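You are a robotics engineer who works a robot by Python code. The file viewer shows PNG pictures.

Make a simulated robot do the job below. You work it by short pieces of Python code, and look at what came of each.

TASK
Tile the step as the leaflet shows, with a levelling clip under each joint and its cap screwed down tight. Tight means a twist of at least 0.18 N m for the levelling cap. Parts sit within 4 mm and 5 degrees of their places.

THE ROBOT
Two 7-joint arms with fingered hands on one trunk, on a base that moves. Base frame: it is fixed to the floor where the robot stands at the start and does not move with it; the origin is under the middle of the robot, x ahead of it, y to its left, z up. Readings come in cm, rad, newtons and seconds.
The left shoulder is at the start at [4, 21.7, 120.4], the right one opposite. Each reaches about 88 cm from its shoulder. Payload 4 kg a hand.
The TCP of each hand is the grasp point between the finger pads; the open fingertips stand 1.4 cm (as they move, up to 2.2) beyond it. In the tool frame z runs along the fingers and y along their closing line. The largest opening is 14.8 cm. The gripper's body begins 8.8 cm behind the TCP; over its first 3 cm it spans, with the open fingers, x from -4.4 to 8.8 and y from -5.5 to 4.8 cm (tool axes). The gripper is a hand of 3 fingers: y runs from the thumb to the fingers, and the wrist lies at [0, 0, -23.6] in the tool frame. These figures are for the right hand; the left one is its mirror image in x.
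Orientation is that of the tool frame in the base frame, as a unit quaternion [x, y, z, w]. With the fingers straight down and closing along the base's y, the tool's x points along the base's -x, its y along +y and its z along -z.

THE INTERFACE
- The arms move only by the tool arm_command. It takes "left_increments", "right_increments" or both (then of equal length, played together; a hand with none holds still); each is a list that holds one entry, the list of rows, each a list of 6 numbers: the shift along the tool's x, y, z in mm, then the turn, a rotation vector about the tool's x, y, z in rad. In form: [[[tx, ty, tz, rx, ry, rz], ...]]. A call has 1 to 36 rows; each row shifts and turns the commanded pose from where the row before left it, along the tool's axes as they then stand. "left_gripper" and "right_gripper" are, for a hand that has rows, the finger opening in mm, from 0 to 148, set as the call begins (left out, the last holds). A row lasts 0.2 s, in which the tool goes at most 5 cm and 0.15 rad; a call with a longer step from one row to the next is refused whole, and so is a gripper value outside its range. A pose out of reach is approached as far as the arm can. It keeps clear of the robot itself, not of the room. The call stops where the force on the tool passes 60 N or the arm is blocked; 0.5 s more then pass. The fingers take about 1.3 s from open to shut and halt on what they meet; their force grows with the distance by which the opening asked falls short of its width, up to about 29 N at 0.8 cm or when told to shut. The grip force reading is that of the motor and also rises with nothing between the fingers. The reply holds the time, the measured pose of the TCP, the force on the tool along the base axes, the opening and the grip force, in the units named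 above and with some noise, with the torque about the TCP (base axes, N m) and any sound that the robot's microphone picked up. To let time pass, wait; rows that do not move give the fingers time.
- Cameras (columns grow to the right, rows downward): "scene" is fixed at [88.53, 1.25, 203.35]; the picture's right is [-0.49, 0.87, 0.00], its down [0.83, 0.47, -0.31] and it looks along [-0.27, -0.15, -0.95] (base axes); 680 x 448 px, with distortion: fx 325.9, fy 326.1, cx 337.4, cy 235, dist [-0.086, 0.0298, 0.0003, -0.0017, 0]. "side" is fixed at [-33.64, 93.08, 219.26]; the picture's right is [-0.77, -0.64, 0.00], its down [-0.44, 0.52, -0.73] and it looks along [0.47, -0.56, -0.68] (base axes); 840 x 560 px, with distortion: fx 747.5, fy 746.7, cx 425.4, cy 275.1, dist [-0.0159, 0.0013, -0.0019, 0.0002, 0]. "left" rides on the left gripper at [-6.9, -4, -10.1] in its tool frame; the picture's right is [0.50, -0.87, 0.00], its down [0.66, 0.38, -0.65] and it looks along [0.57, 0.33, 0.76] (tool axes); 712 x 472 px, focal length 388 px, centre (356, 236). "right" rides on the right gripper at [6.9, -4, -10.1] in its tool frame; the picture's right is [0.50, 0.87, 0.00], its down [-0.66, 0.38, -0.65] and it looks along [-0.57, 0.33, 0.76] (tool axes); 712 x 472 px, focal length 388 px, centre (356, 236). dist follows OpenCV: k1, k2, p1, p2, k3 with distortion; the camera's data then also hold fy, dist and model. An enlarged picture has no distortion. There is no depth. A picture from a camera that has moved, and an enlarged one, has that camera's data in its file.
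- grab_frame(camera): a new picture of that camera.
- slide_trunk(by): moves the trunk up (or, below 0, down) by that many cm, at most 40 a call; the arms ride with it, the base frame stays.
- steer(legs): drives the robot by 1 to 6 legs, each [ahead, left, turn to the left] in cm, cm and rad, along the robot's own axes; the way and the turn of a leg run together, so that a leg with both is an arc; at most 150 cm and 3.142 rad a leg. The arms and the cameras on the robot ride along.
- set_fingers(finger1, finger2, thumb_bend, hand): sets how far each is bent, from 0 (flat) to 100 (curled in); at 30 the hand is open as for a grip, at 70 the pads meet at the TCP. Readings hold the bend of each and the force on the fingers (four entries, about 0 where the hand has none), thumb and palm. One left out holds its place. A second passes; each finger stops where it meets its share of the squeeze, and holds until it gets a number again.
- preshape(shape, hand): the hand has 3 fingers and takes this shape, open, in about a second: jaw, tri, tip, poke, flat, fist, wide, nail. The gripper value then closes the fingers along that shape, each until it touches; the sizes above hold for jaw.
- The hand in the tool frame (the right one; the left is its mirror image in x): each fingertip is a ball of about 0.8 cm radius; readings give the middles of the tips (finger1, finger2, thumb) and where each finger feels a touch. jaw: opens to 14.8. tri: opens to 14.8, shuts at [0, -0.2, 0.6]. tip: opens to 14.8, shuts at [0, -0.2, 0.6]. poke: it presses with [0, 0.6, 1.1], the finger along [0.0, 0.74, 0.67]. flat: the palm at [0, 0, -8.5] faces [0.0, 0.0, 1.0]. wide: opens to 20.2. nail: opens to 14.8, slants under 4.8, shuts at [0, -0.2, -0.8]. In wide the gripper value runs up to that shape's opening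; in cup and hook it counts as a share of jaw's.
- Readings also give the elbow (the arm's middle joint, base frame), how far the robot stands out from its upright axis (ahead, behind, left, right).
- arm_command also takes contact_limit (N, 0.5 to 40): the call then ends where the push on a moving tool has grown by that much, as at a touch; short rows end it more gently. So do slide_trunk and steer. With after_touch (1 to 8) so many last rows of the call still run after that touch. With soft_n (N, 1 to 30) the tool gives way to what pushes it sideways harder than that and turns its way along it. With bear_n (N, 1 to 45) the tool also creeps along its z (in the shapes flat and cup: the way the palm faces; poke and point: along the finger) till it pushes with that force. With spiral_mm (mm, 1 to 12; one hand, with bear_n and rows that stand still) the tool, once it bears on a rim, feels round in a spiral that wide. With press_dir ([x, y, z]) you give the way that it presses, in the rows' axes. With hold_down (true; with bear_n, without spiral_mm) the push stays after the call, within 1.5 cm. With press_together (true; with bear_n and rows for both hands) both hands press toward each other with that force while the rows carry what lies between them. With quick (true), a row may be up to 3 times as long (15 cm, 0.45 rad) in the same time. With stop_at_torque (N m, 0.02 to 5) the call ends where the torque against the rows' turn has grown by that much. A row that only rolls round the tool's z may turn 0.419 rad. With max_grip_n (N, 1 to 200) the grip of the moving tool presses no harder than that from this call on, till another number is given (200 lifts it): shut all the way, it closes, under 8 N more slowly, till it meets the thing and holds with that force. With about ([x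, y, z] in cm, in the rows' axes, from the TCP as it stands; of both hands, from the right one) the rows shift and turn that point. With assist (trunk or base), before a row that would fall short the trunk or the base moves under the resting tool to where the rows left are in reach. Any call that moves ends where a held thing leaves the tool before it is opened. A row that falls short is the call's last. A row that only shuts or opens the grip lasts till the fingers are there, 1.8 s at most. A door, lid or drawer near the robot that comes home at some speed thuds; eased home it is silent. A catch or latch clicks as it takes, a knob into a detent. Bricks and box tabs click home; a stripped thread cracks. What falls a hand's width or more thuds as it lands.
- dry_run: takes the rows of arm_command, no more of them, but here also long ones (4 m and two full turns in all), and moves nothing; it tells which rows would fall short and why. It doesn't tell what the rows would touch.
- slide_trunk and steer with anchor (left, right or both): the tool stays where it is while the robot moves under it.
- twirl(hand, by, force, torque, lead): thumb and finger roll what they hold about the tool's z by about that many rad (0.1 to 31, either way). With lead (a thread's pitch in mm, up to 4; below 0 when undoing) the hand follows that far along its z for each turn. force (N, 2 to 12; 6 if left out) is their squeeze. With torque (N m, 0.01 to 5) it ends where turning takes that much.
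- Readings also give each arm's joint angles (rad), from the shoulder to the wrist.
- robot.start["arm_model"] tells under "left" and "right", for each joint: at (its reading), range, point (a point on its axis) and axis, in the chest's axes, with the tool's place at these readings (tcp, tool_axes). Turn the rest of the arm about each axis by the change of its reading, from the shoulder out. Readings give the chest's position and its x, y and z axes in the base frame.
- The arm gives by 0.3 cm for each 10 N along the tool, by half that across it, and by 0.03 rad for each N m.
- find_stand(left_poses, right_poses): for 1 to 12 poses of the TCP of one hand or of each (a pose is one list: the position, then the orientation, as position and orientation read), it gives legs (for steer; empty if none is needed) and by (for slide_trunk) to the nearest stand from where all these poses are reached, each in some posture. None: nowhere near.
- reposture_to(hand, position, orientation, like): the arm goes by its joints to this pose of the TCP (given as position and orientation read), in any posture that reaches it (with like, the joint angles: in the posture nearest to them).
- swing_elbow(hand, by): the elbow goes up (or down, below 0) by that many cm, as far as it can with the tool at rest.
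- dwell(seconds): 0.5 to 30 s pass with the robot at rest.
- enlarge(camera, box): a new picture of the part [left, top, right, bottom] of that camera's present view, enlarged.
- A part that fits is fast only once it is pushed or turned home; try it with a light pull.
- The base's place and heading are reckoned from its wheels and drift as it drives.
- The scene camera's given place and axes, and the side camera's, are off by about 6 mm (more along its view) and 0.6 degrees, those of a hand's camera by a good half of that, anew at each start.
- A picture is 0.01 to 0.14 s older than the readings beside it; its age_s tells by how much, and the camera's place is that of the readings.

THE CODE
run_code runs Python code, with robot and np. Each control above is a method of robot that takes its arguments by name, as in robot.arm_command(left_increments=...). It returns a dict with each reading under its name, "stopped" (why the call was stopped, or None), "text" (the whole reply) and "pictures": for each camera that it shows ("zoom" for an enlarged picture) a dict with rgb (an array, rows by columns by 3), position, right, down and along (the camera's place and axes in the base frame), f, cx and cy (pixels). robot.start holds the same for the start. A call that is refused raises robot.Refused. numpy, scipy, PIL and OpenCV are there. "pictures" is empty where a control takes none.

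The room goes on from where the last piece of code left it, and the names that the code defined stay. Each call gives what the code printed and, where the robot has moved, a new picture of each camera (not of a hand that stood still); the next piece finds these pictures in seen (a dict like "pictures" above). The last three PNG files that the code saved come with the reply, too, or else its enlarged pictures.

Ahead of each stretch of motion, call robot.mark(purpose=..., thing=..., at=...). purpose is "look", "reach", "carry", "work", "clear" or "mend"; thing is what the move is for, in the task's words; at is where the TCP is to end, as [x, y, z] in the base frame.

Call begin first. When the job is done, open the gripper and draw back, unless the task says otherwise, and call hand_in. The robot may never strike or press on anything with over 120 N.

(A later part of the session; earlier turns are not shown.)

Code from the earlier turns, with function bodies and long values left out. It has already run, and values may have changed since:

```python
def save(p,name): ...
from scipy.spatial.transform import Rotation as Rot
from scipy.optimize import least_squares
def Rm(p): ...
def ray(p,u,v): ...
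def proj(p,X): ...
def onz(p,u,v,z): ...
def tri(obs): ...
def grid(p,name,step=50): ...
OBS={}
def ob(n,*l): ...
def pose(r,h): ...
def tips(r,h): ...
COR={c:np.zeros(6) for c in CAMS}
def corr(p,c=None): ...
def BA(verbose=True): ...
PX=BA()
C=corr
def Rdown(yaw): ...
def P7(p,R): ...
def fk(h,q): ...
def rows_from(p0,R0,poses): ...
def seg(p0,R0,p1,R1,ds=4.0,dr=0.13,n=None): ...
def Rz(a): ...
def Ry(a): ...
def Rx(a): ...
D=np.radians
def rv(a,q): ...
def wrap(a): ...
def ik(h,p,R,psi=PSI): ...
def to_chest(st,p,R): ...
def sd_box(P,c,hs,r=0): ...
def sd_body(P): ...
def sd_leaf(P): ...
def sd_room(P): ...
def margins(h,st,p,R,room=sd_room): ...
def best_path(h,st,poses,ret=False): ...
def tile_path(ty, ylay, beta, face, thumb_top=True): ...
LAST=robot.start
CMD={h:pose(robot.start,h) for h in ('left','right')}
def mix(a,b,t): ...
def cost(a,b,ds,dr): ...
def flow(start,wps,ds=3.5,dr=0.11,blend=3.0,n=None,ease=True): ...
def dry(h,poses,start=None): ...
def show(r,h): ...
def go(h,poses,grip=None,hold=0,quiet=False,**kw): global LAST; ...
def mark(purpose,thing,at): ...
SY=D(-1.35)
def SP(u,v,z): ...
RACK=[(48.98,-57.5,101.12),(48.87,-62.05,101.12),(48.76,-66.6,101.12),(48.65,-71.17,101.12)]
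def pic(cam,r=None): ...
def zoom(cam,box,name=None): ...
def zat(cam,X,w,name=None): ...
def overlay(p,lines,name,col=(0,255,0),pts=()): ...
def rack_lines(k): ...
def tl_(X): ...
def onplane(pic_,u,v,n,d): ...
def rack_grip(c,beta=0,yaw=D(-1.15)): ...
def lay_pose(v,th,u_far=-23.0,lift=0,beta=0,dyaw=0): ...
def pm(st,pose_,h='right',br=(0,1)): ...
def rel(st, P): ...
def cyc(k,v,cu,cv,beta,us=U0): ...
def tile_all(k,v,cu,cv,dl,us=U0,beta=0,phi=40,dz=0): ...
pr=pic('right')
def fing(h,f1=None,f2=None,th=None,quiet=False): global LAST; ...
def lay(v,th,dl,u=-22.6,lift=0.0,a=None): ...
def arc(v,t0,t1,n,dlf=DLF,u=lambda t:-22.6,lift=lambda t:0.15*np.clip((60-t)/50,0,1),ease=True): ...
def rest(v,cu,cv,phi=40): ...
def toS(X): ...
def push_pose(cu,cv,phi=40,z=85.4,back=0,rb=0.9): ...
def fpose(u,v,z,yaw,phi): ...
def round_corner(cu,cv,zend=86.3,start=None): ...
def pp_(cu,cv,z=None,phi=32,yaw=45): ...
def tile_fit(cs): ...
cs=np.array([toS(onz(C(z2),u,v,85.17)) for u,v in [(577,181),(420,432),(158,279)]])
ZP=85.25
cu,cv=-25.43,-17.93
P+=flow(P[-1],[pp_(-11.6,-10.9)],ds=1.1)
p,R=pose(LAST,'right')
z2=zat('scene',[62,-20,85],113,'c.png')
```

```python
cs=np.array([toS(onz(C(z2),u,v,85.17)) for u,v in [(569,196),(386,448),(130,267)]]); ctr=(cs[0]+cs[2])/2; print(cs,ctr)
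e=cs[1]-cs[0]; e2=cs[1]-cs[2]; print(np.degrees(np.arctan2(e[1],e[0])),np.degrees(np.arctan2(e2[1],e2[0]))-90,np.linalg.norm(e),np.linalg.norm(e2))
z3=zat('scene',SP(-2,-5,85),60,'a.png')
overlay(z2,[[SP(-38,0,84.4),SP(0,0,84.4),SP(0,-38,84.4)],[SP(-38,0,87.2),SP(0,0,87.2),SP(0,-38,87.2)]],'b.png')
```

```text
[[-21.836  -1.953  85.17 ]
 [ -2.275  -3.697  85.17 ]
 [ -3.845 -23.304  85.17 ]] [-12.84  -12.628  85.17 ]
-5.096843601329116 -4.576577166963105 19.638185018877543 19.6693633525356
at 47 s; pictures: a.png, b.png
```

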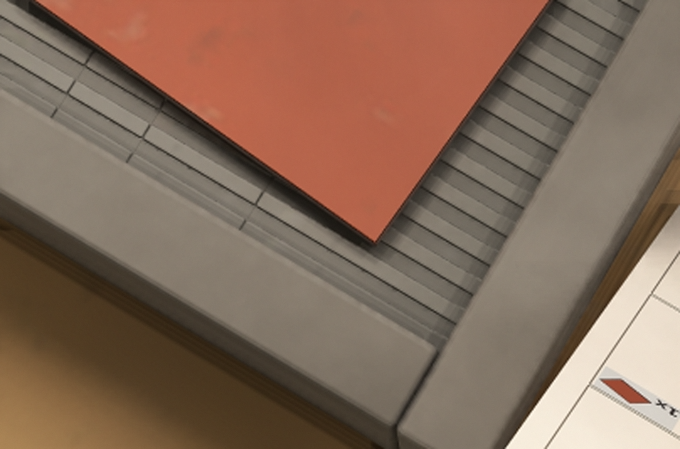

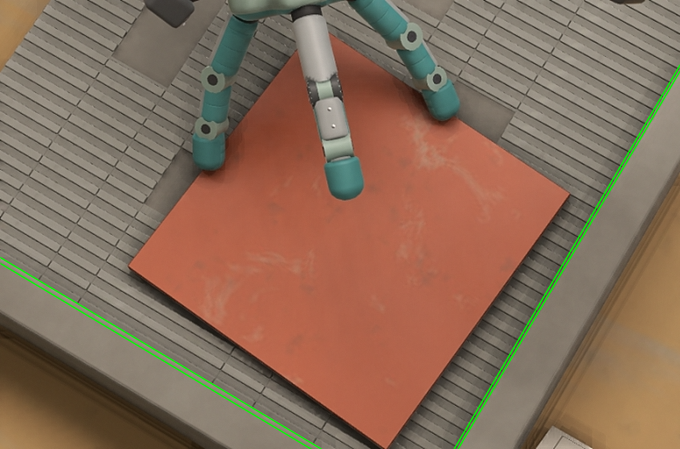

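```python
def carry_plane(pose_,c0,c1,dyaw,n):
    out=[]; A=SP(c0[0],c0[1],0)
    for s in np.linspace(0,1,n+1)[1:]:
        Q=Rz(D(dyaw)*min(1,s*1.4)); B=SP(*(np.array(c0)+(np.array(c1)-np.array(c0))*s),0); out.append((B+Q@(pose_[0]-A),Q@pose_[1]))
    return out
P=carry_plane(CMD['right'],ctr[:2],(-9.55,-9.55),5.0,10); print(dry('right',P))
r=go('right',P,contact_limit=9,hold=2)
print([toS(t) for t in tips(LAST,'right')[:2]])
z2=zat('scene',[64,-18,85],100,'c.png'); z3=zat('scene',SP(-2,-5,85),60,'a.png')
```

```text
every row is in reach
right t 48.8 stop: stopped in row 5 (right hand): the force on the tool changed by as much as was asked; the commanded pose now lies on the row's line, as far along as the tool got 
 pos [ 60.04 -21.42  89.99] err [-2.556 -2.312  0.945] rot err deg [-0.757  0.765 -2.831] 
 F [-3.5, -2.1, 6.1] M [-0.14, 0.22, -0.04] gap 14.68 grip 0.0 ff [9.2, 10.2, 0.1, 0.1, 0.1, 0.0] 
 tips [[6.18, 4.12, 0.81], [-6.38, 4.28, 0.76], [0.0, -8.13, 0.63]] q [0.583, 0.798, -0.597, 1.684, -2.091, 0.949, -0.66] elbow [20.75, -46.48, 99.38] chest [0.32, -0.14, 120.44]
  right_touch : [[6.43, 4.71, 1.42], [-6.72, 4.85, 1.31], None]
  right joints allow a turn about the tool's z of : [4.363, -2.618]
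  stopped in row 5 (right hand) : the force on the tool changed by as much as was asked; the commanded pose now lies on the row's line, as far along as the tool got
[array([-11.433, -20.125,  86.09 ]), array([-20.732, -11.681,  85.994])]
at 49 s; pictures: scene, right, side, c.png, a.png
```

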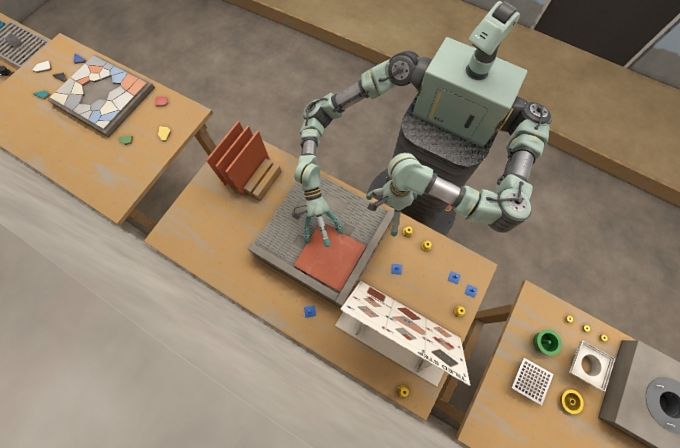

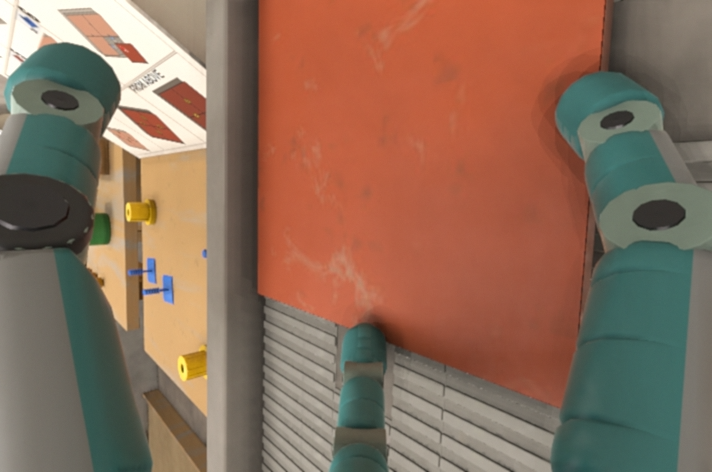

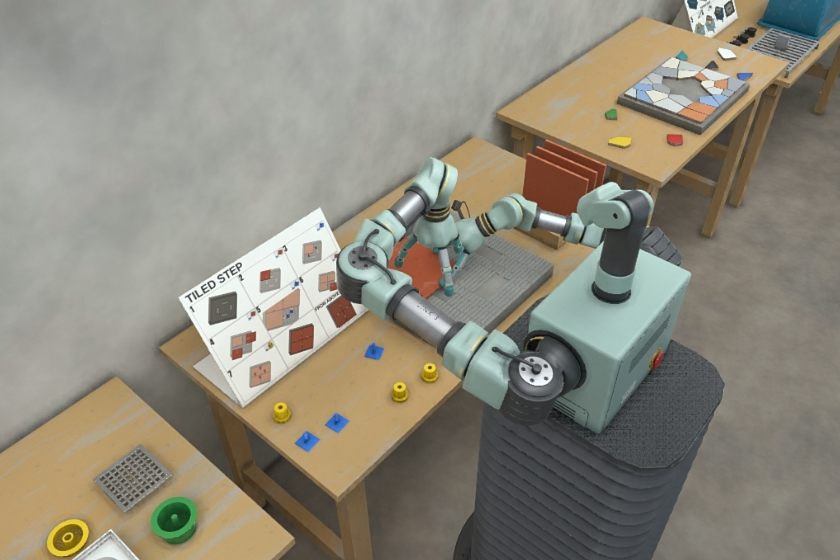

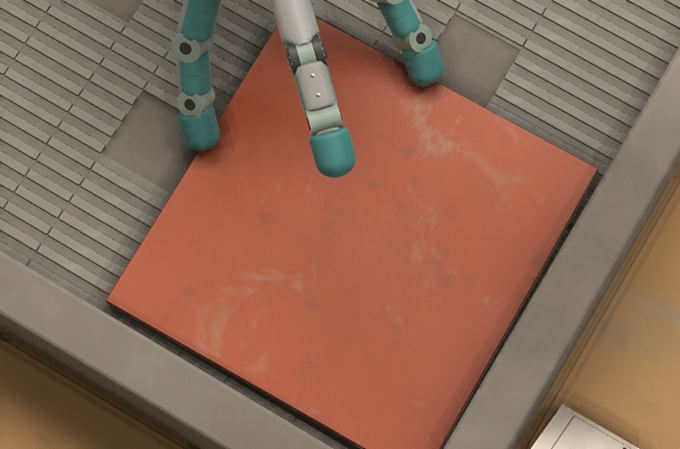

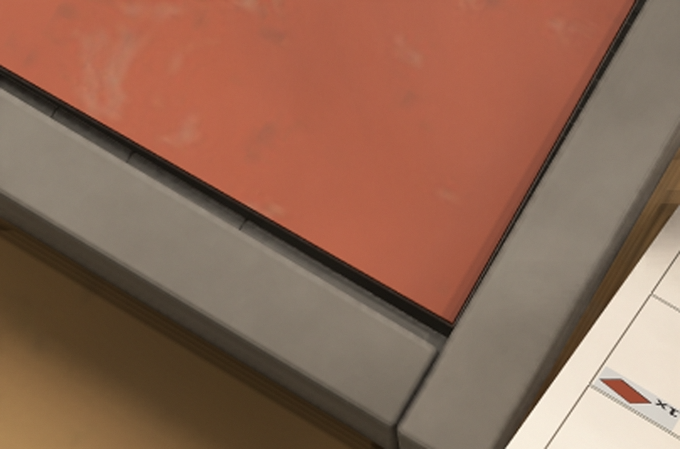

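```python
cs=np.array([toS(onz(C(z2),598,171,85.17)),toS(onz(C(z3),453,324,85.17)),toS(onz(C(z2),108,299,85.17)),toS(onz(C(z2),285,12,85.17))]); ctr=(cs[0]+cs[2])/2; print(cs,ctr)
z4=zoom('right',[190,200,400,340],'a.png')
overlay(z4,[[SP(-38,0,84.38),SP(0,0,84.38)],[SP(-38,0,87.2),SP(0,0,87.2)]],'b.png')
```

```text
[[-20.976  -0.427  85.17 ]
 [ -1.19   -0.113  85.17 ]
 [ -0.975 -19.959  85.17 ]
 [-20.14  -20.389  85.17 ]] [-10.976 -10.193  85.17 ]
at 49 s; pictures: a.png, b.png
```

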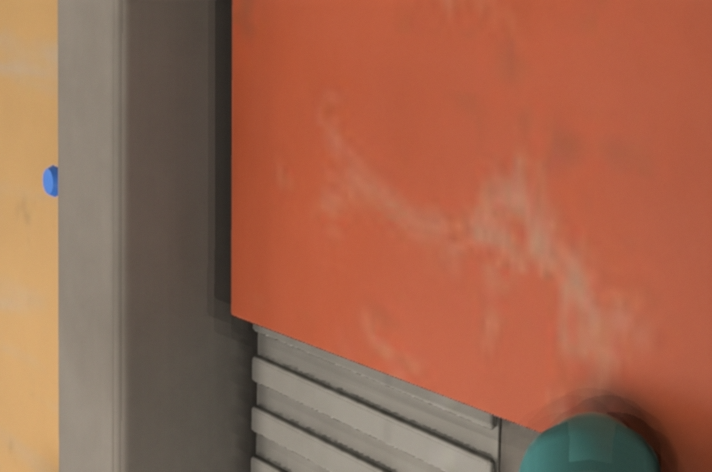

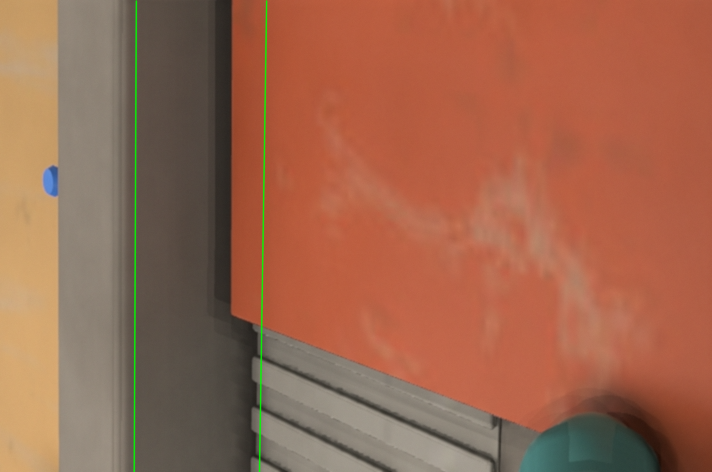

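```python
p,R=CMD['right']; d=Rz(SY)@np.array([1.8,0.9,0])
P=[(p+[0,0,-0.25]+d*s,R) for s in np.linspace(0,1,9)[1:]]
r=go('right',P,contact_limit=14,hold=2)
print([toS(t) for t in tips(LAST,'right')[:2]])
z2=zat('scene',[64,-18,85],100,'c.png'); z3=zat('scene',SP(-2,-5,85),60,'a.png')
```

```text
right t 51.5 stop: None 
 pos [ 61.85 -20.65  89.61] err [-0.011 -0.087 -0.13 ] rot err deg [0.283 0.429 0.274] 
 F [-4.4, -3.6, 4.6] M [-0.06, 0.41, 0.3] gap 14.76 grip 0.1 ff [1.5, 8.8, 0.1, 0.0, 0.0, 0.0] 
 tips [[7.31, 4.17, 0.49], [-7.3, 4.18, 0.56], [0.0, -8.13, 0.63]] q [0.632, 0.754, -0.623, 1.606, -2.072, 0.96, -0.709] elbow [22.43, -45.15, 99.5] chest [0.33, -0.17, 120.45]
  left_mean force : [-0.24, 0.17, -0.13]
  right_mean force : [-3.83, -4.04, 4.62]
  right_touch : [[6.97, 4.43, 1.02], [-7.42, 4.81, 0.98], None]
  right joints allow a turn about the tool's z of : [4.363, -2.443]
[array([ -9.013, -20.26 ,  85.781]), array([-19.738, -10.34 ,  85.875])]
at 51 s; pictures: scene, right, side, c.png, a.png
```

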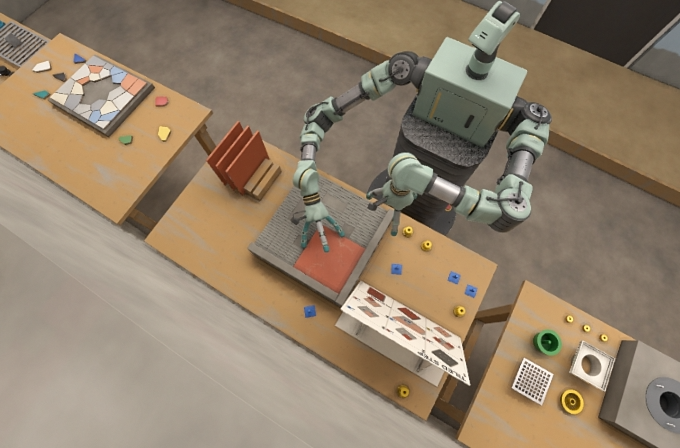

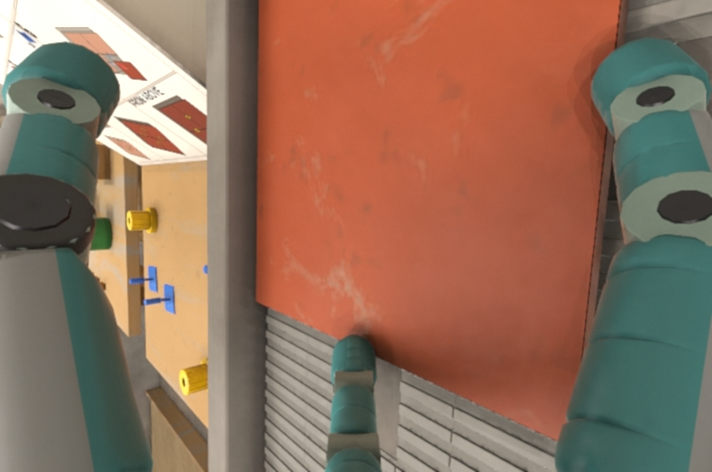

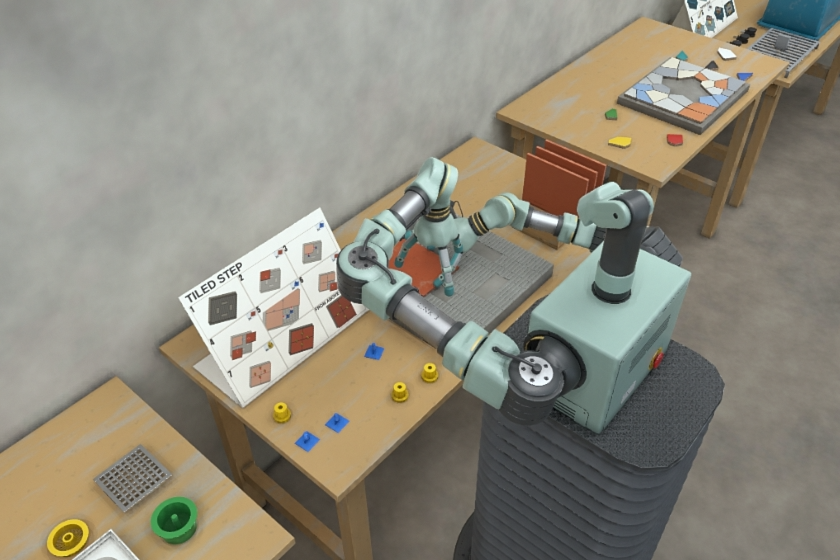

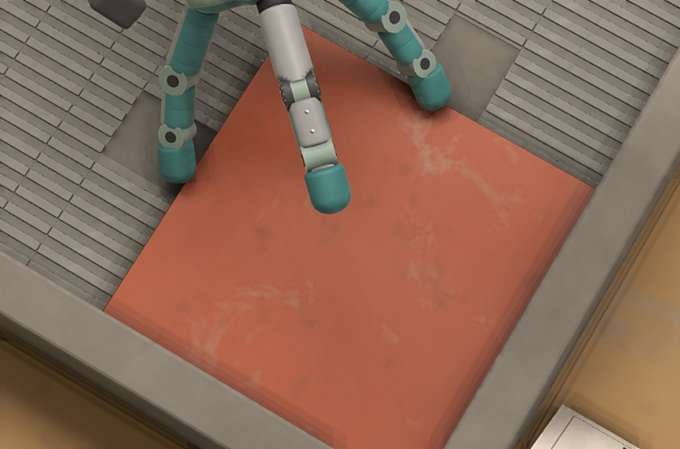

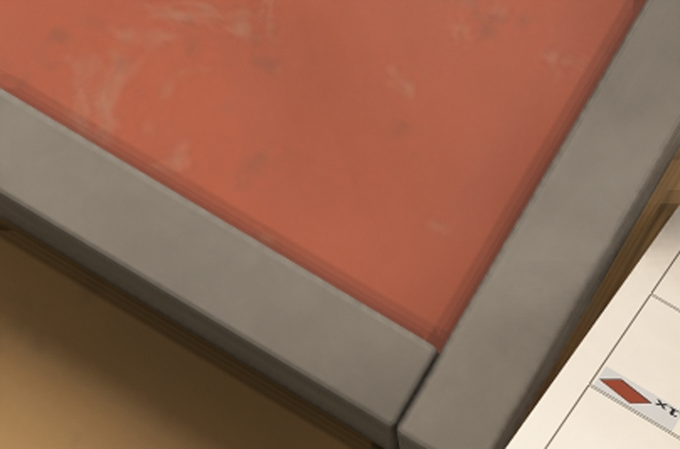

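```python
print(np.array([toS(onz(C(z2),u,v,85.17)) for u,v in [(590,185),(470,119),(330,39),(105,310),(192,177),(268,58)]]))
z4=zoom('right',[190,200,400,340],'a.png')
CL={1:(np.array([55.2,7.3,80]),114.4),2:(np.array([47.35,28.32,80]),95.3),3:(np.array([48.94,36.16,80]),95.5),4:(np.array([85.27,-13.62,80]),128.7)}
GZ=2.7
yPF=305; yc1=yPF-(180+np.degrees(SY)-CL[1][1])
yPL=120; yc3=yPL-(90+np.degrees(SY)-CL[3][1]); print(yc1,yc3)
p,R=CMD['right']
PR_=[(p+[-0.5,-0.5,4],R,3),(np.array([57,-8,96.]),mix((p,R),(p,Rdown(D(yc1))),0.7)[1],6),(CL[1][0]+[0,0,7.5],Rdown(D(yc1)))]
print(dry('right',PR_+[(CL[1][0]+[0,0,GZ],Rdown(D(yc1))),(CL[1][0]+[0,0,13],Rdown(D(yc1))),(SP(-10,-22.6,92),Rdown(D(yPF))),(SP(-10,-22.6,86.9),Rdown(D(yPF))),(SP(-10,-20,86.9),Rdown(D(yPF)))]))
PL_=[(CL[3][0]+[0,0,7.5],Rdown(D(yc3)))]
print(dry('left',PL_+[(CL[3][0]+[0,0,GZ],Rdown(D(yc3))),(CL[3][0]+[0,0,13],Rdown(D(yc3)))]))
for dz in (0,5):
  print(dry('left',[(w[0]+[0,0,dz],w[1]) for w in PL_+[(CL[3][0]+[0,0,13],Rdown(D(yc3))),(SP(-22.6,-10,92),Rdown(D(yPL))),(SP(-22.6,-10,86.9),Rdown(D(yPL))),(SP(-20,-10,86.9),Rdown(D(yPL)))]]))
```

```text
[[-20.044  -0.416  85.17 ]
 [-19.976  -8.086  85.17 ]
 [-20.05  -17.328  85.17 ]
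 [ -0.376 -19.765  85.17 ]
 [ -9.178 -19.717  85.17 ]
 [-17.288 -19.762  85.17 ]]
240.75 126.85
right hand would fall short: row 2, 3, 4, 5, 6 (row 2: the arm would meet the other arm; short by 0.4 cm and 0.017 rad; another posture of the arm reaches the last pose; with assist the robot looks for a place from which the rows are in reach)
every row is in reach
left hand would fall short: row 5 (row 5: joint 2 at its end (1 is at the shoulder); short by 0.5 cm and 0.0 rad; the last pose is in reach with the trunk moved by -5.0 cm; with assist the robot looks for a place from which the rows are in reach)
every row is in reach
at 51 s; pictures: scene, side, a.png
```

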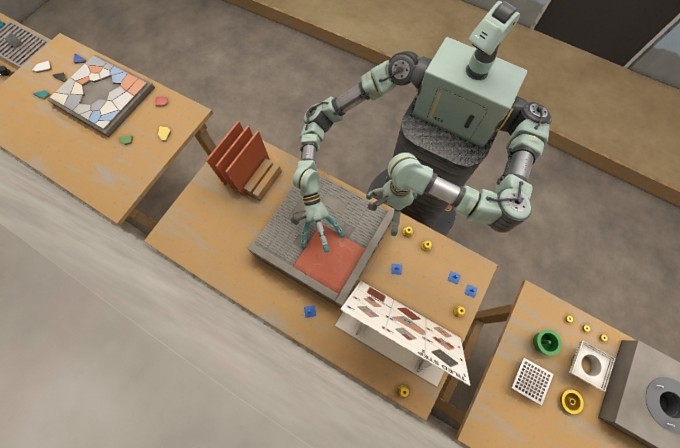

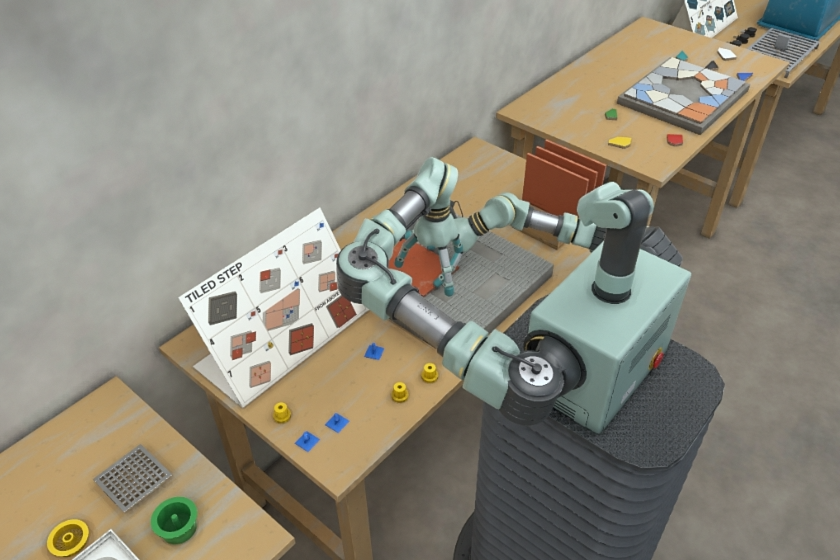

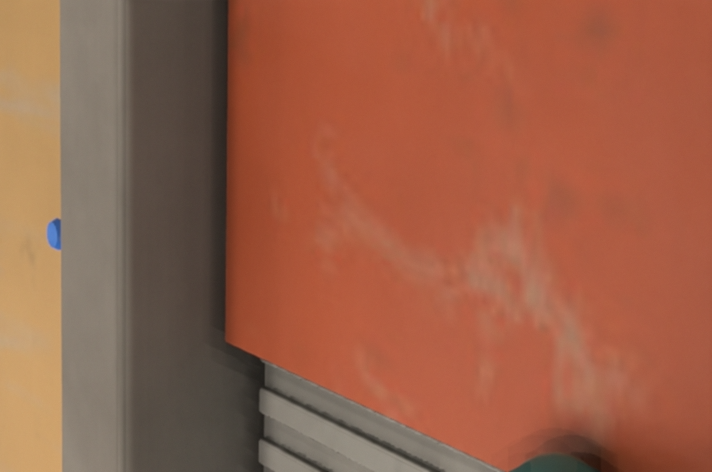

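```python
def go2(PL,PR,gl=None,gr=None,test=False,hold=0,**kw):
    global LAST
    n=max(len(PL),len(PR)); PL=list(PL)+[PL[-1]]*(n-len(PL)+hold); PR=list(PR)+[PR[-1]]*(n-len(PR)+hold)
    a=dict(left_increments=[rows_from(*CMD['left'],[(w[0],w[1]) for w in PL])],right_increments=[rows_from(*CMD['right'],[(w[0],w[1]) for w in PR])])
    if test: return robot.dry_run(**a)['text'].split('\n')[:2]
    if gl is not None: a['left_gripper']=float(gl)
    if gr is not None: a['right_gripper']=float(gr)
    r=robot.arm_command(**a,**kw); LAST=r; CMD['left']=PL[-1]; CMD['right']=PR[-1]
    show(r,'left'); show(r,'right')
    if r['stopped']:
        for h in CMD: CMD[h]=pose(r,h)
    return r
def trunk(by,**kw):
    global LAST
    r=robot.slide_trunk(by=by,**kw); LAST=r
    for h in CMD:
        if kw.get('anchor') not in (h,'both'): CMD[h]=(CMD[h][0]+[0,0,by],CMD[h][1])
        print(h,'err',pose(r,h)[0]-CMD[h][0])
    print(r['stopped'],r['chest position']); return r
p,R=CMD['right']
mark('clear','tile',p+[-0.5,-0.5,3])
r=go('right',flow(CMD['right'],[(p+[-0.3,-0.3,3],R)],ds=2,ease=False),quiet=True)
p,R=CMD['right']
PR_=flow(CMD['right'],[(np.array([58,-14,97.]),mix((p,R),(p,Rdown(D(yc1))),0.45)[1],6),(CL[1][0]+[0,0,13],Rdown(D(yc1)))],ds=3,dr=0.1)
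PL_=flow(CMD['left'],[(np.array([46,22,103.]),Rdown(D(112)),10),(CL[3][0]+[0,0,13],Rdown(D(yc3)))],ds=4)
print(len(PR_),len(PL_),go2(PL_,PR_,test=True))
```

```text
13 13 ['every row is in reach', 'left fingertips at the last pose, as now bent (base frame): [[52.0, 43.9, 92.6], [40.6, 35.4, 92.5], [53.7, 29.8, 92.5]]']
at 52 s; pictures: scene, right, side
```

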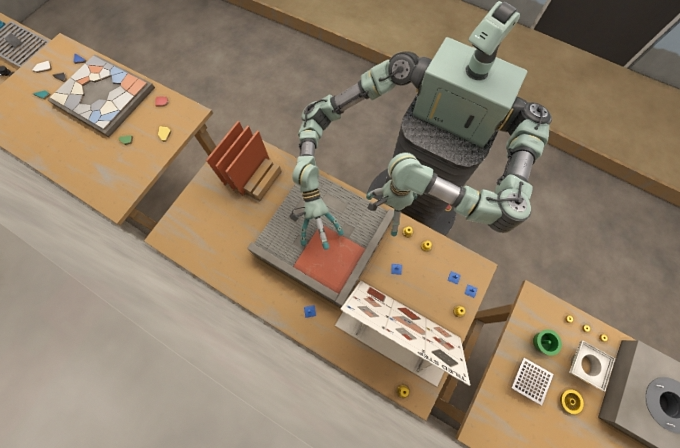

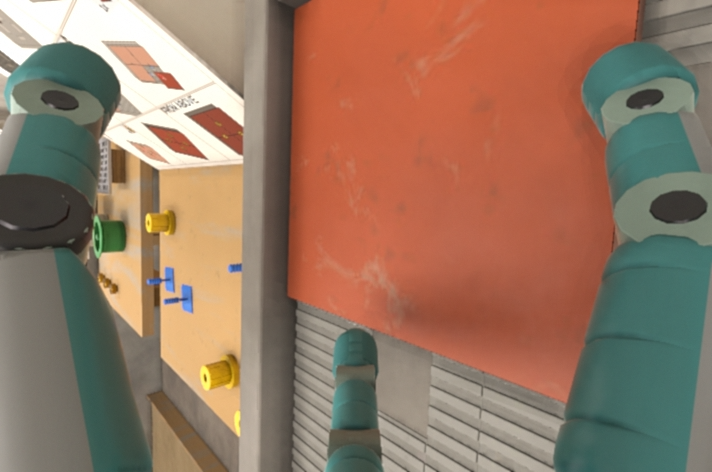

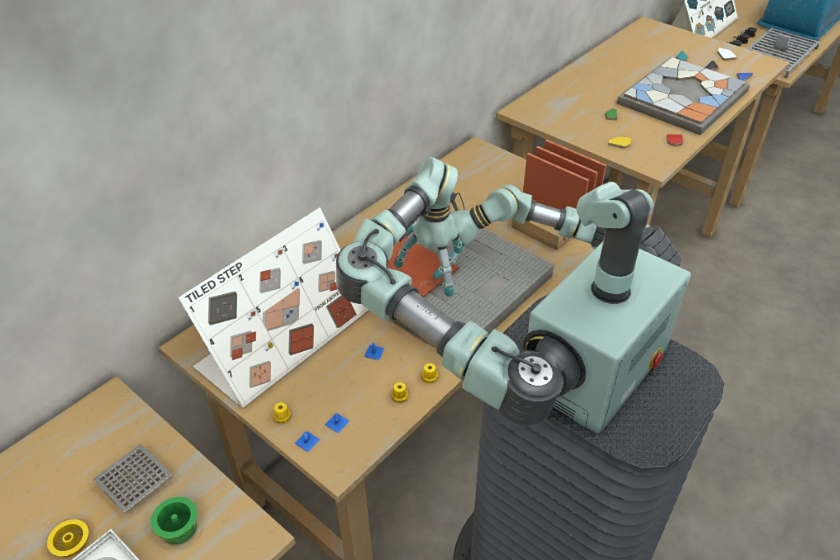

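```python
mark('reach','levelling clip',CL[1][0]+[0,0,GZ])
r=go2(PL_,PR_,gl=28,gr=28)
r=trunk(-6)
def clip_lines(c,hd,z=None):
    c=np.array(c,float); Q=Rz(D(hd)); sq=[c+Q@np.array([a,b,0.05]) for a,b in [(-2,-2),(2,-2),(2,2),(-2,2),(-2,-2)]]
    top=[c+np.array([.4*np.cos(t),.4*np.sin(t),3.12]) for t in np.linspace(0,2*np.pi,13)]
    return [sq,top]
zr=zat('right',CL[1][0]+[0,0,1.5],240); overlay(zr,clip_lines(*CL[1]),'a.png')
zl=zat('left',CL[3][0]+[0,0,1.5],240); overlay(zl,clip_lines(*CL[3]),'b.png')
```

```text
left t 56.5 stop: None 
 pos [48.69 36.45 93.18] err [-0.25  0.29  0.18] rot err deg [ 0.145  0.29  -0.016] 
 F [0.8, 0.2, 0.1] M [-0.03, 0.03, -0.02] gap 2.78 grip 0.1 ff [0.0, 0.0, 0.1, 0.0, 0.0, 0.0] 
 tips [[-1.82, 1.06, 0.63], [1.84, 1.12, 0.57], [0.01, -2.19, 0.6]] q [1.499, 1.033, -1.581, 1.717, -2.194, 1.824, -0.815] elbow [25.18, 51.21, 119.02] chest [0.24, -0.05, 120.41]
  left joints allow a turn about the tool's z of : [2.269, -4.189]
  right joints allow a turn about the tool's z of : [3.84, -2.443]
right t 56.5 stop: None 
 pos [55.39  7.38 92.71] err [ 0.19  0.08 -0.29] rot err deg [ 0.135 -0.391 -0.185] 
 F [-0.2, -0.7, -0.8] M [0.01, 0.03, -0.01] gap 2.78 grip 0.1 ff [0.0, 0.0, 0.0, 0.1, 0.1, 0.0] 
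 tips [[1.93, 1.09, 0.62], [-1.94, 1.07, 0.63], [-0.07, -2.17, 0.57]] q [1.429, -0.066, -1.44, 1.052, -2.417, 1.972, -0.6] elbow [39.66, -16.31, 115.9] chest [0.24, -0.05, 120.41]
  left joints allow a turn about the tool's z of : [2.269, -4.189]
  right joints allow a turn about the tool's z of : [3.84, -2.443]
left err [-0.26  0.27  0.32]
right err [ 0.26  0.18 -0.08]
None [0.21, 0.12, 114.78]
at 58 s; pictures: scene, right, left, side, a.png, b.png
```

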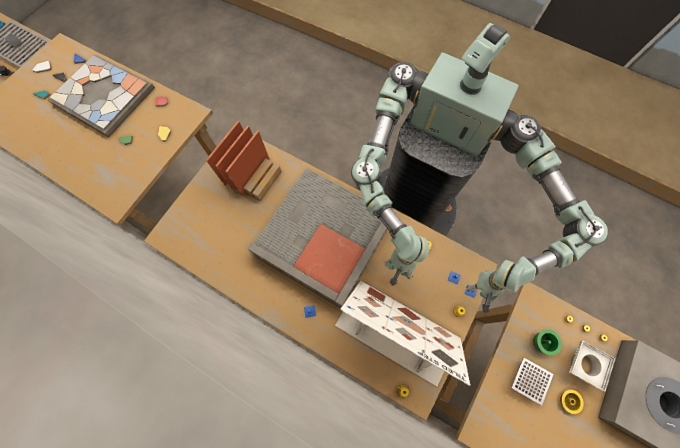

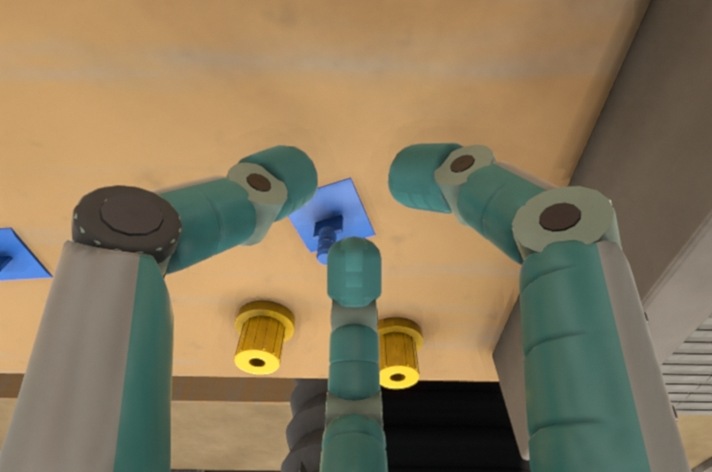

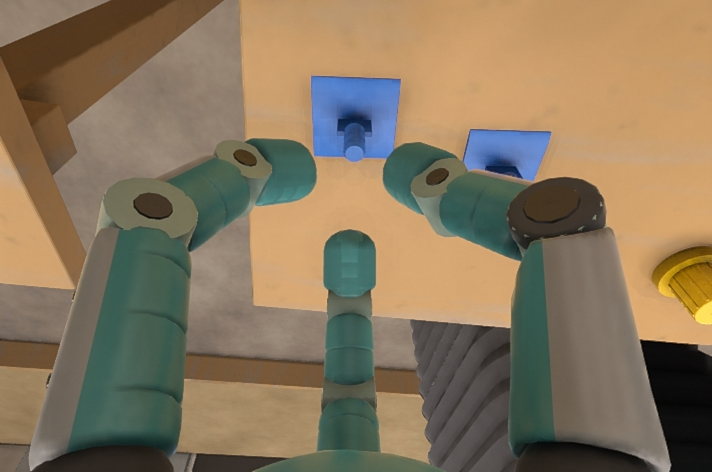

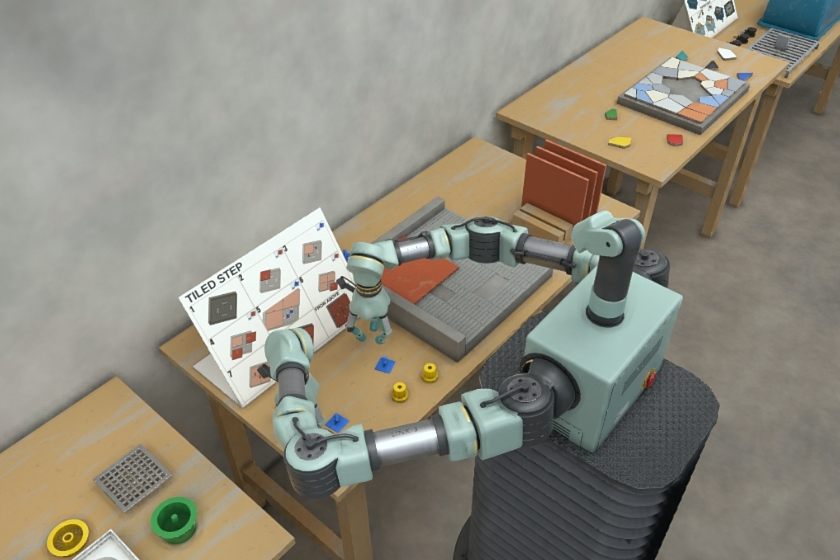

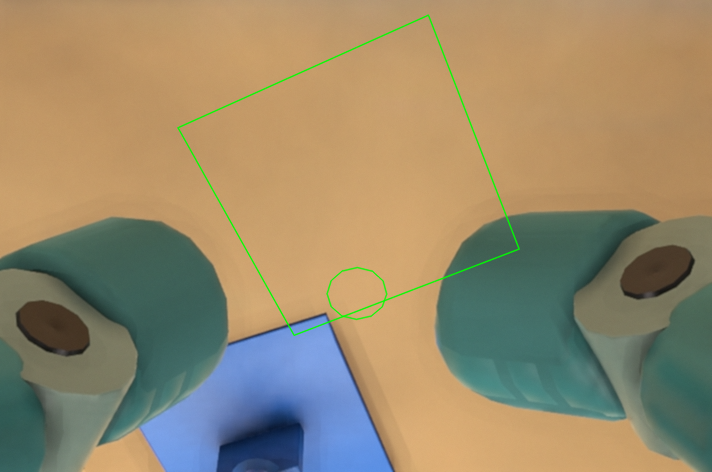

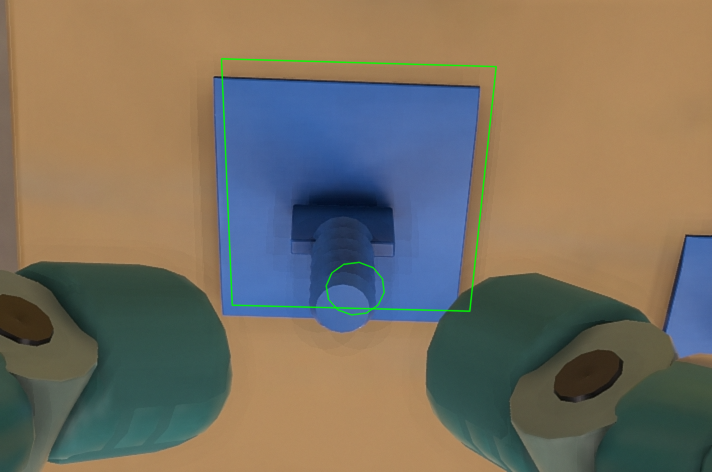

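```python
print(LAST['text'][-600:])
zr=zoom('right',[215,150,455,310],'a.png'); zs=zoom('side',[335,320,455,410],'b.png'); zs2=zat('side',tips(LAST,'left').mean(0)+[0,-3,-3],140,'c.png')
```

```text
ent: [-0.03, 0.02, -0.01]
right_finger_gap: 2.78
right_grip_force: 0.1
right_shape: jaw
right_bend: [63.0, 63.0, 62.0]
right_finger forces: [0.1, 0.0, 0.0, 0.1, 0.0, 0.1]
right_fingertips: [[1.93, 1.09, 0.62], [-1.94, 1.07, 0.63], [-0.07, -2.17, 0.57]]
right_joint angles: [1.414, -0.07, -1.415, 1.049, -2.454, 1.991, -0.616]
right_elbow: [39.85, -16.15, 109.44]
trunk travel left (down, up): [-31.6, 19.0]
robot x, y, heading: [-0.08, 0.1, -0.002]
stands out: [66.3, 27.6, 58.4, 27.6]
chest position: [0.21, 0.12, 114.78]
chest axes: [[1.0, 0.0, -0.0022], [0.0, 1.0, -0.0009], [0.0022, 0.0009, 1.0]]
at 58 s; pictures: a.png, b.png, c.png
```

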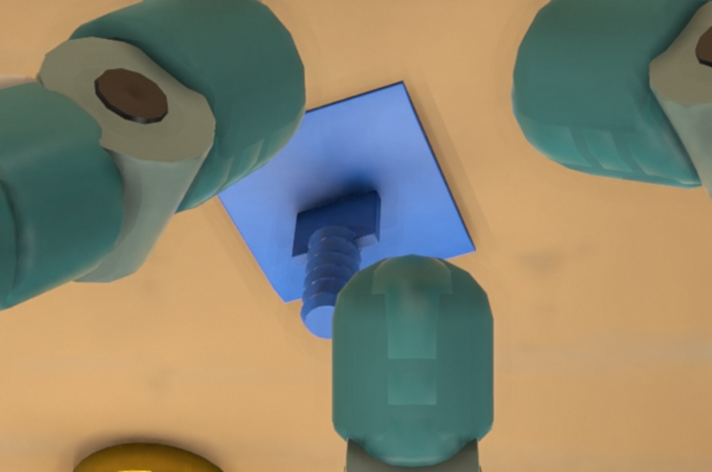

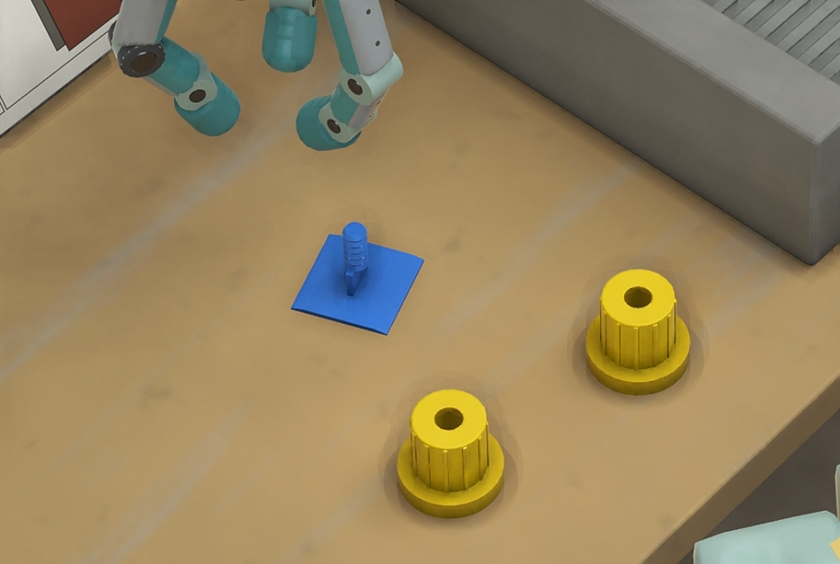

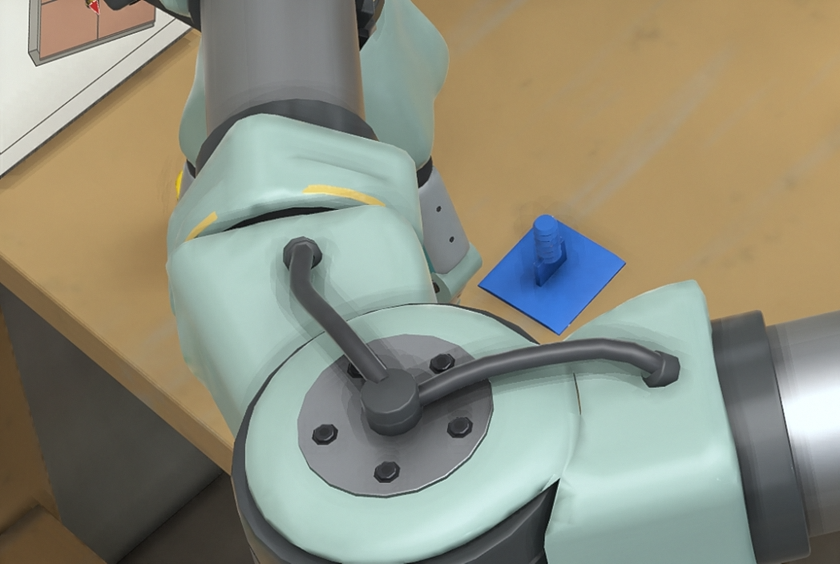

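```python
zr2=zoom('right',[215,280,455,410],'a.png'); zl2=zoom('left',[440,100,712,330],'b.png'); zr3=zoom('right',[0,190,150,310],'c.png')
print(onz(C(zs),329,234,80),onz(C(zs),424,260,80),onz(C(zs),386,334,80),onz(C(zs),292,308,80),onz(C(zs),355,231,83.12))
print('capA',onz(C(zs),638,296,83.32),'capB',onz(C(zs),449,418,83.32),'c2',onz(C(zs2),545,223,83.12))
```

```text
[52.909  7.57  80.   ] [49.135  6.202 80.   ] [47.797  9.935 80.   ] [51.477 11.278 80.   ] [50.301  8.737 83.12 ]
capA [39.716  4.463 83.32 ] capB [41.389 13.428 83.32 ] c2 [47.367 28.318 83.12 ]
at 58 s; pictures: a.png, b.png, c.png
```

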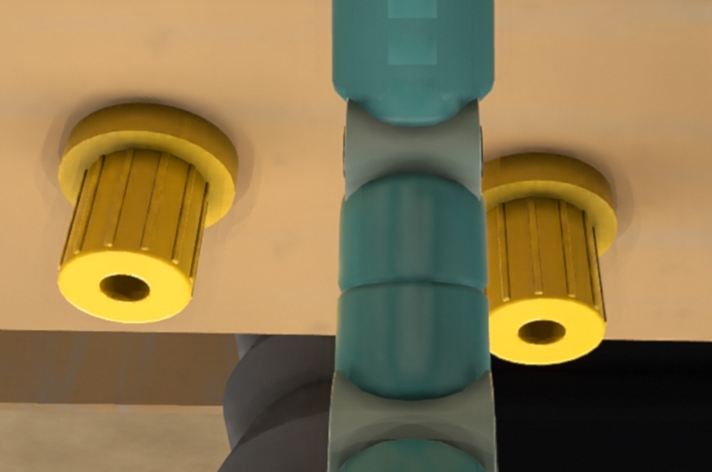

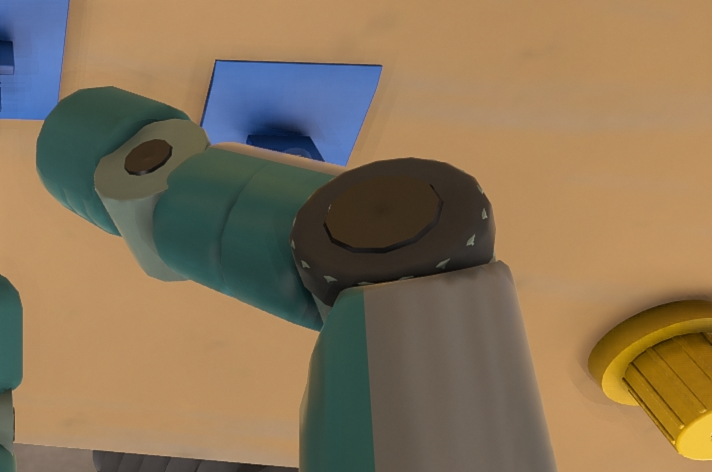

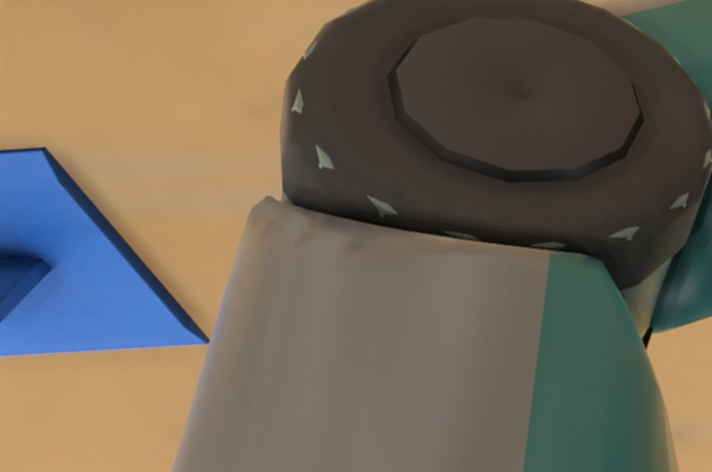

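```python
c1=[onz(C(zs),u,v,80.03) for u,v in [(424,260),(386,334),(292,308),(329,234)]]; c1t=onz(C(zs),355,231,83.12)
e=(c1[1]-c1[0])+(c1[2]-c1[3]); e2=(c1[3]-c1[0])+(c1[2]-c1[1]); hd=(np.degrees(np.arctan2(e[1],e[0]))+np.degrees(np.arctan2(e2[1],e2[0]))+90)/2
CL[1]=(np.r_[((np.mean(c1,0)+c1t)/2)[:2],80],hd); print(CL[1])
c2d=PX['c2a']+PX['c2c']-PX['c2b']
VIEWS={'right':[],'left':[]}
for h in VIEWS: VIEWS[h].append([(p_,u,v,PX[n]) for n in OBS for p_,u,v in OBS[n] if p_['cam']==h and n!='bed_nr'])
VIEWS['right'].append([(zr,402,81,c1[3]),(zr,476,251,c1[0]),(zr,286,302,c1[1]),(zr,324,320,c1t),(zr2,125,287,PX['capB']),(zr2,541,331,PX['capA']),(zr3,45,148,c2d),(zr3,208,343,PX['c2a'])])
Q=Rz(D(-1.15)); tc=lambda k,a,b: np.array(RACK[k])+Q@np.array([a*9.93,b*0.37,0])
VIEWS['right'].append([(pr,252,317,tc(0,-1,1)),(pr,264,320,tc(0,-1,-1)),(pr,400,362,tc(2,-1,1)),(pr,411,366,tc(2,-1,-1)),(pr,461,381,tc(3,-1,1)),(pr,470,385,tc(3,-1,-1)),(pr,126,111,PX['bed_nr'])])
VIEWS['left'].append([(zl,214,77,PX['c3c']),(zl,480,86,PX['c3d']),(zl,223,315,PX['c3b']),(zl,343,308,PX['c3t']),(zl2,215,60,PX['c2c']),(zl2,382,65,c2d)])
def nudge(q,d):
    q=dict(q); Rr=Rot.from_rotvec(d[:3]).as_matrix()
    for k in('right','down','along'): q[k]=Rr@q[k]
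    q['position']=q['position']+d[3:]; return q
def calib(h):
    Vs=VIEWS[h]
    def f(x,ret=False):
        r=list(x[:3]/0.004)+list(x[3:6]/np.array([.25,.25,.4])); es=[]
        for i,Vw in enumerate(Vs):
            d=x[6+6*i:12+6*i]; r+=list(d[:3]/0.002)+list(d[3:]/0.11); e_=[]
            for p_,u,v,X in Vw:
                q=nudge(corr(p_,x[:6]),d); e=(proj(q,X)-[u,v])*np.linalg.norm(X-q['position'])/q['f']; r+=list(e/0.07); e_.append(round(float(np.linalg.norm(e)),2))
            es.append((d[3:],e_))
        return es if ret else np.array(r)
    s=least_squares(f,np.r_[COR[h],np.zeros(6*len(Vs))],loss='soft_l1'); COR[h]=s.x[:6].copy(); print(h,np.degrees(s.x[:3]),s.x[3:6])
    for e in f(s.x,True): print('  ',e)
calib('right'); calib('left')
for h in ('right','left'):
    p_=pic(h); overlay(p_,clip_lines(*CL[1 if h=='right' else 3]),h+'.png',pts=tips(LAST,h))
```

```text
(array([50.306,  8.751, 80.   ]), np.float64(110.20697083426954))
right [ 0.02   0.233 -0.231] [ 0.083 -0.173  0.275]
   (array([-0.04 ,  0.015, -0.075]), [0.07, 0.02, 0.04, 0.03, 0.1, 0.05, 0.02, 0.06, 0.03, 0.04, 0.14, 0.04, 0.02, 0.07, 0.04, 0.05, 0.04, 0.02, 0.02, 0.06, 0.0, 0.04, 0.05, 0.1, 0.05, 0.02, 0.07, 0.07])
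   (array([ 0.051, -0.162,  0.026]), [0.02, 0.03, 0.03, 0.12, 0.03, 0.03, 0.07, 0.09])
   (array([-0.339,  0.082,  0.006]), [0.11, 0.12, 0.03, 0.04, 0.07, 0.02, 0.1])
left [ 0.197 -0.131  0.065] [ 0.293  0.034 -0.215]
   (array([-0.043,  0.082, -0.026]), [0.04, 0.05, 0.06, 0.05, 0.06])
   (array([ 0.118, -0.081,  0.044]), [0.05, 0.05, 0.03, 0.05, 0.07, 0.07])
at 58 s; pictures: right.png, left.png
```

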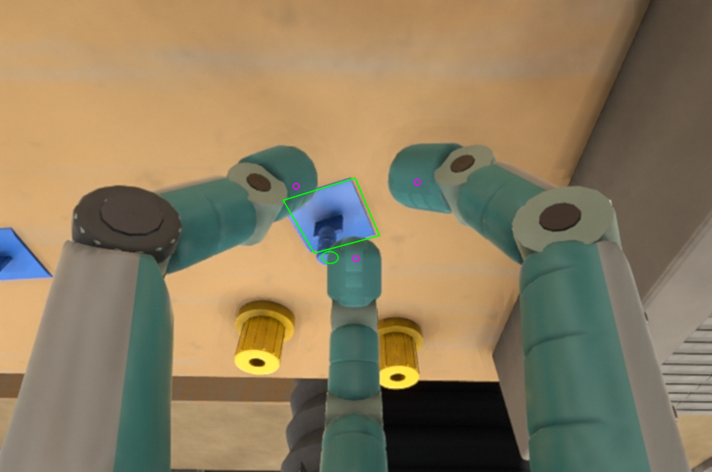

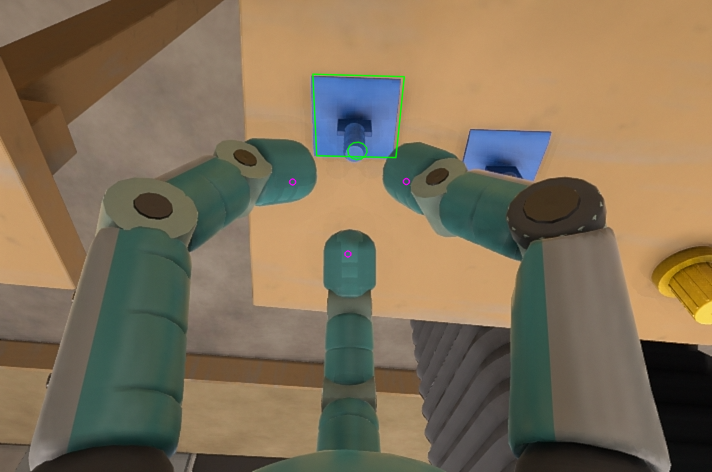

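```python
CMD['right']=(pose(LAST,'right')[0]+[0.05,-0.16,0.03],CMD['right'][1]); CMD['left']=(pose(LAST,'left')[0]+[0.118,-0.081,0.044],CMD['left'][1])
yc1=yPF-(180+np.degrees(SY)-CL[1][1])
mark('reach','levelling clip',CL[1][0]+[0,0,GZ])
PR_=flow(CMD['right'],[(CL[1][0]+[0,0,6],Rdown(D(yc1)),1.2),(CL[1][0]+[0,0,GZ],Rdown(D(yc1)))],ds=1.5)
PL_=flow(CMD['left'],[(CL[3][0]+[0,0,6],Rdown(D(yc3)),1.2),(CL[3][0]+[0,0,GZ],Rdown(D(yc3)))],n=len(PR_))
r=go2(PL_,PR_)
HB=[256,100,456,300]
def axis_lines(h):
    p,R=pose(LAST,h); return [[p+R@np.array([0,0,z]) for z in (-1,3)],[p+R@np.array([.42*np.cos(t),.42*np.sin(t),-0.42]) for t in np.linspace(0,2*np.pi,13)]]
zr=zoom('right',[236,110,476,270]); overlay(zr,axis_lines('right'),'a.png'); zl=zoom('left',[236,110,476,270]); overlay(zl,axis_lines('left'),'b.png')
```

```text
left t 59.9 stop: None 
 pos [48.96 36.23 82.57] err [ 0.02  0.07 -0.13] rot err deg [ 0.145  0.29  -0.016] 
 F [-0.3, -0.3, -0.9] M [-0.01, 0.02, 0.02] gap 2.78 grip 0.0 ff [0.0, 0.1, 0.1, 0.1, 0.0, 0.0] 
 tips [[-1.82, 1.06, 0.63], [1.84, 1.12, 0.57], [0.01, -2.19, 0.6]] q [1.379, 1.012, -1.548, 1.686, -2.225, 1.74, -0.782] elbow [25.46, 50.95, 110.17] chest [0.12, 0.05, 114.34]
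  left joints allow a turn about the tool's z of : [2.269, -4.189]
  right joints allow a turn about the tool's z of : [3.491, -2.793]
right t 59.9 stop: None 
 pos [50.19  8.89 82.56] err [-0.116  0.139 -0.14 ] rot err deg [-0.099 -0.329 -0.383] 
 F [-1.0, 0.6, 0.0] M [-0.02, 0.03, 0.01] gap 2.78 grip 0.1 ff [0.2, 0.1, 0.1, 0.1, 0.0, 0.0] 
 tips [[1.93, 1.09, 0.62], [-1.94, 1.07, 0.63], [-0.07, -2.17, 0.57]] q [1.339, -0.042, -1.478, 1.269, -2.464, 1.944, -0.316] elbow [39.72, -17.01, 106.46] chest [0.12, 0.05, 114.34]
  left joints allow a turn about the tool's z of : [2.269, -4.189]
  right joints allow a turn about the tool's z of : [3.491, -2.793]
at 60 s; pictures: scene, right, left, side, a.png, b.png
```

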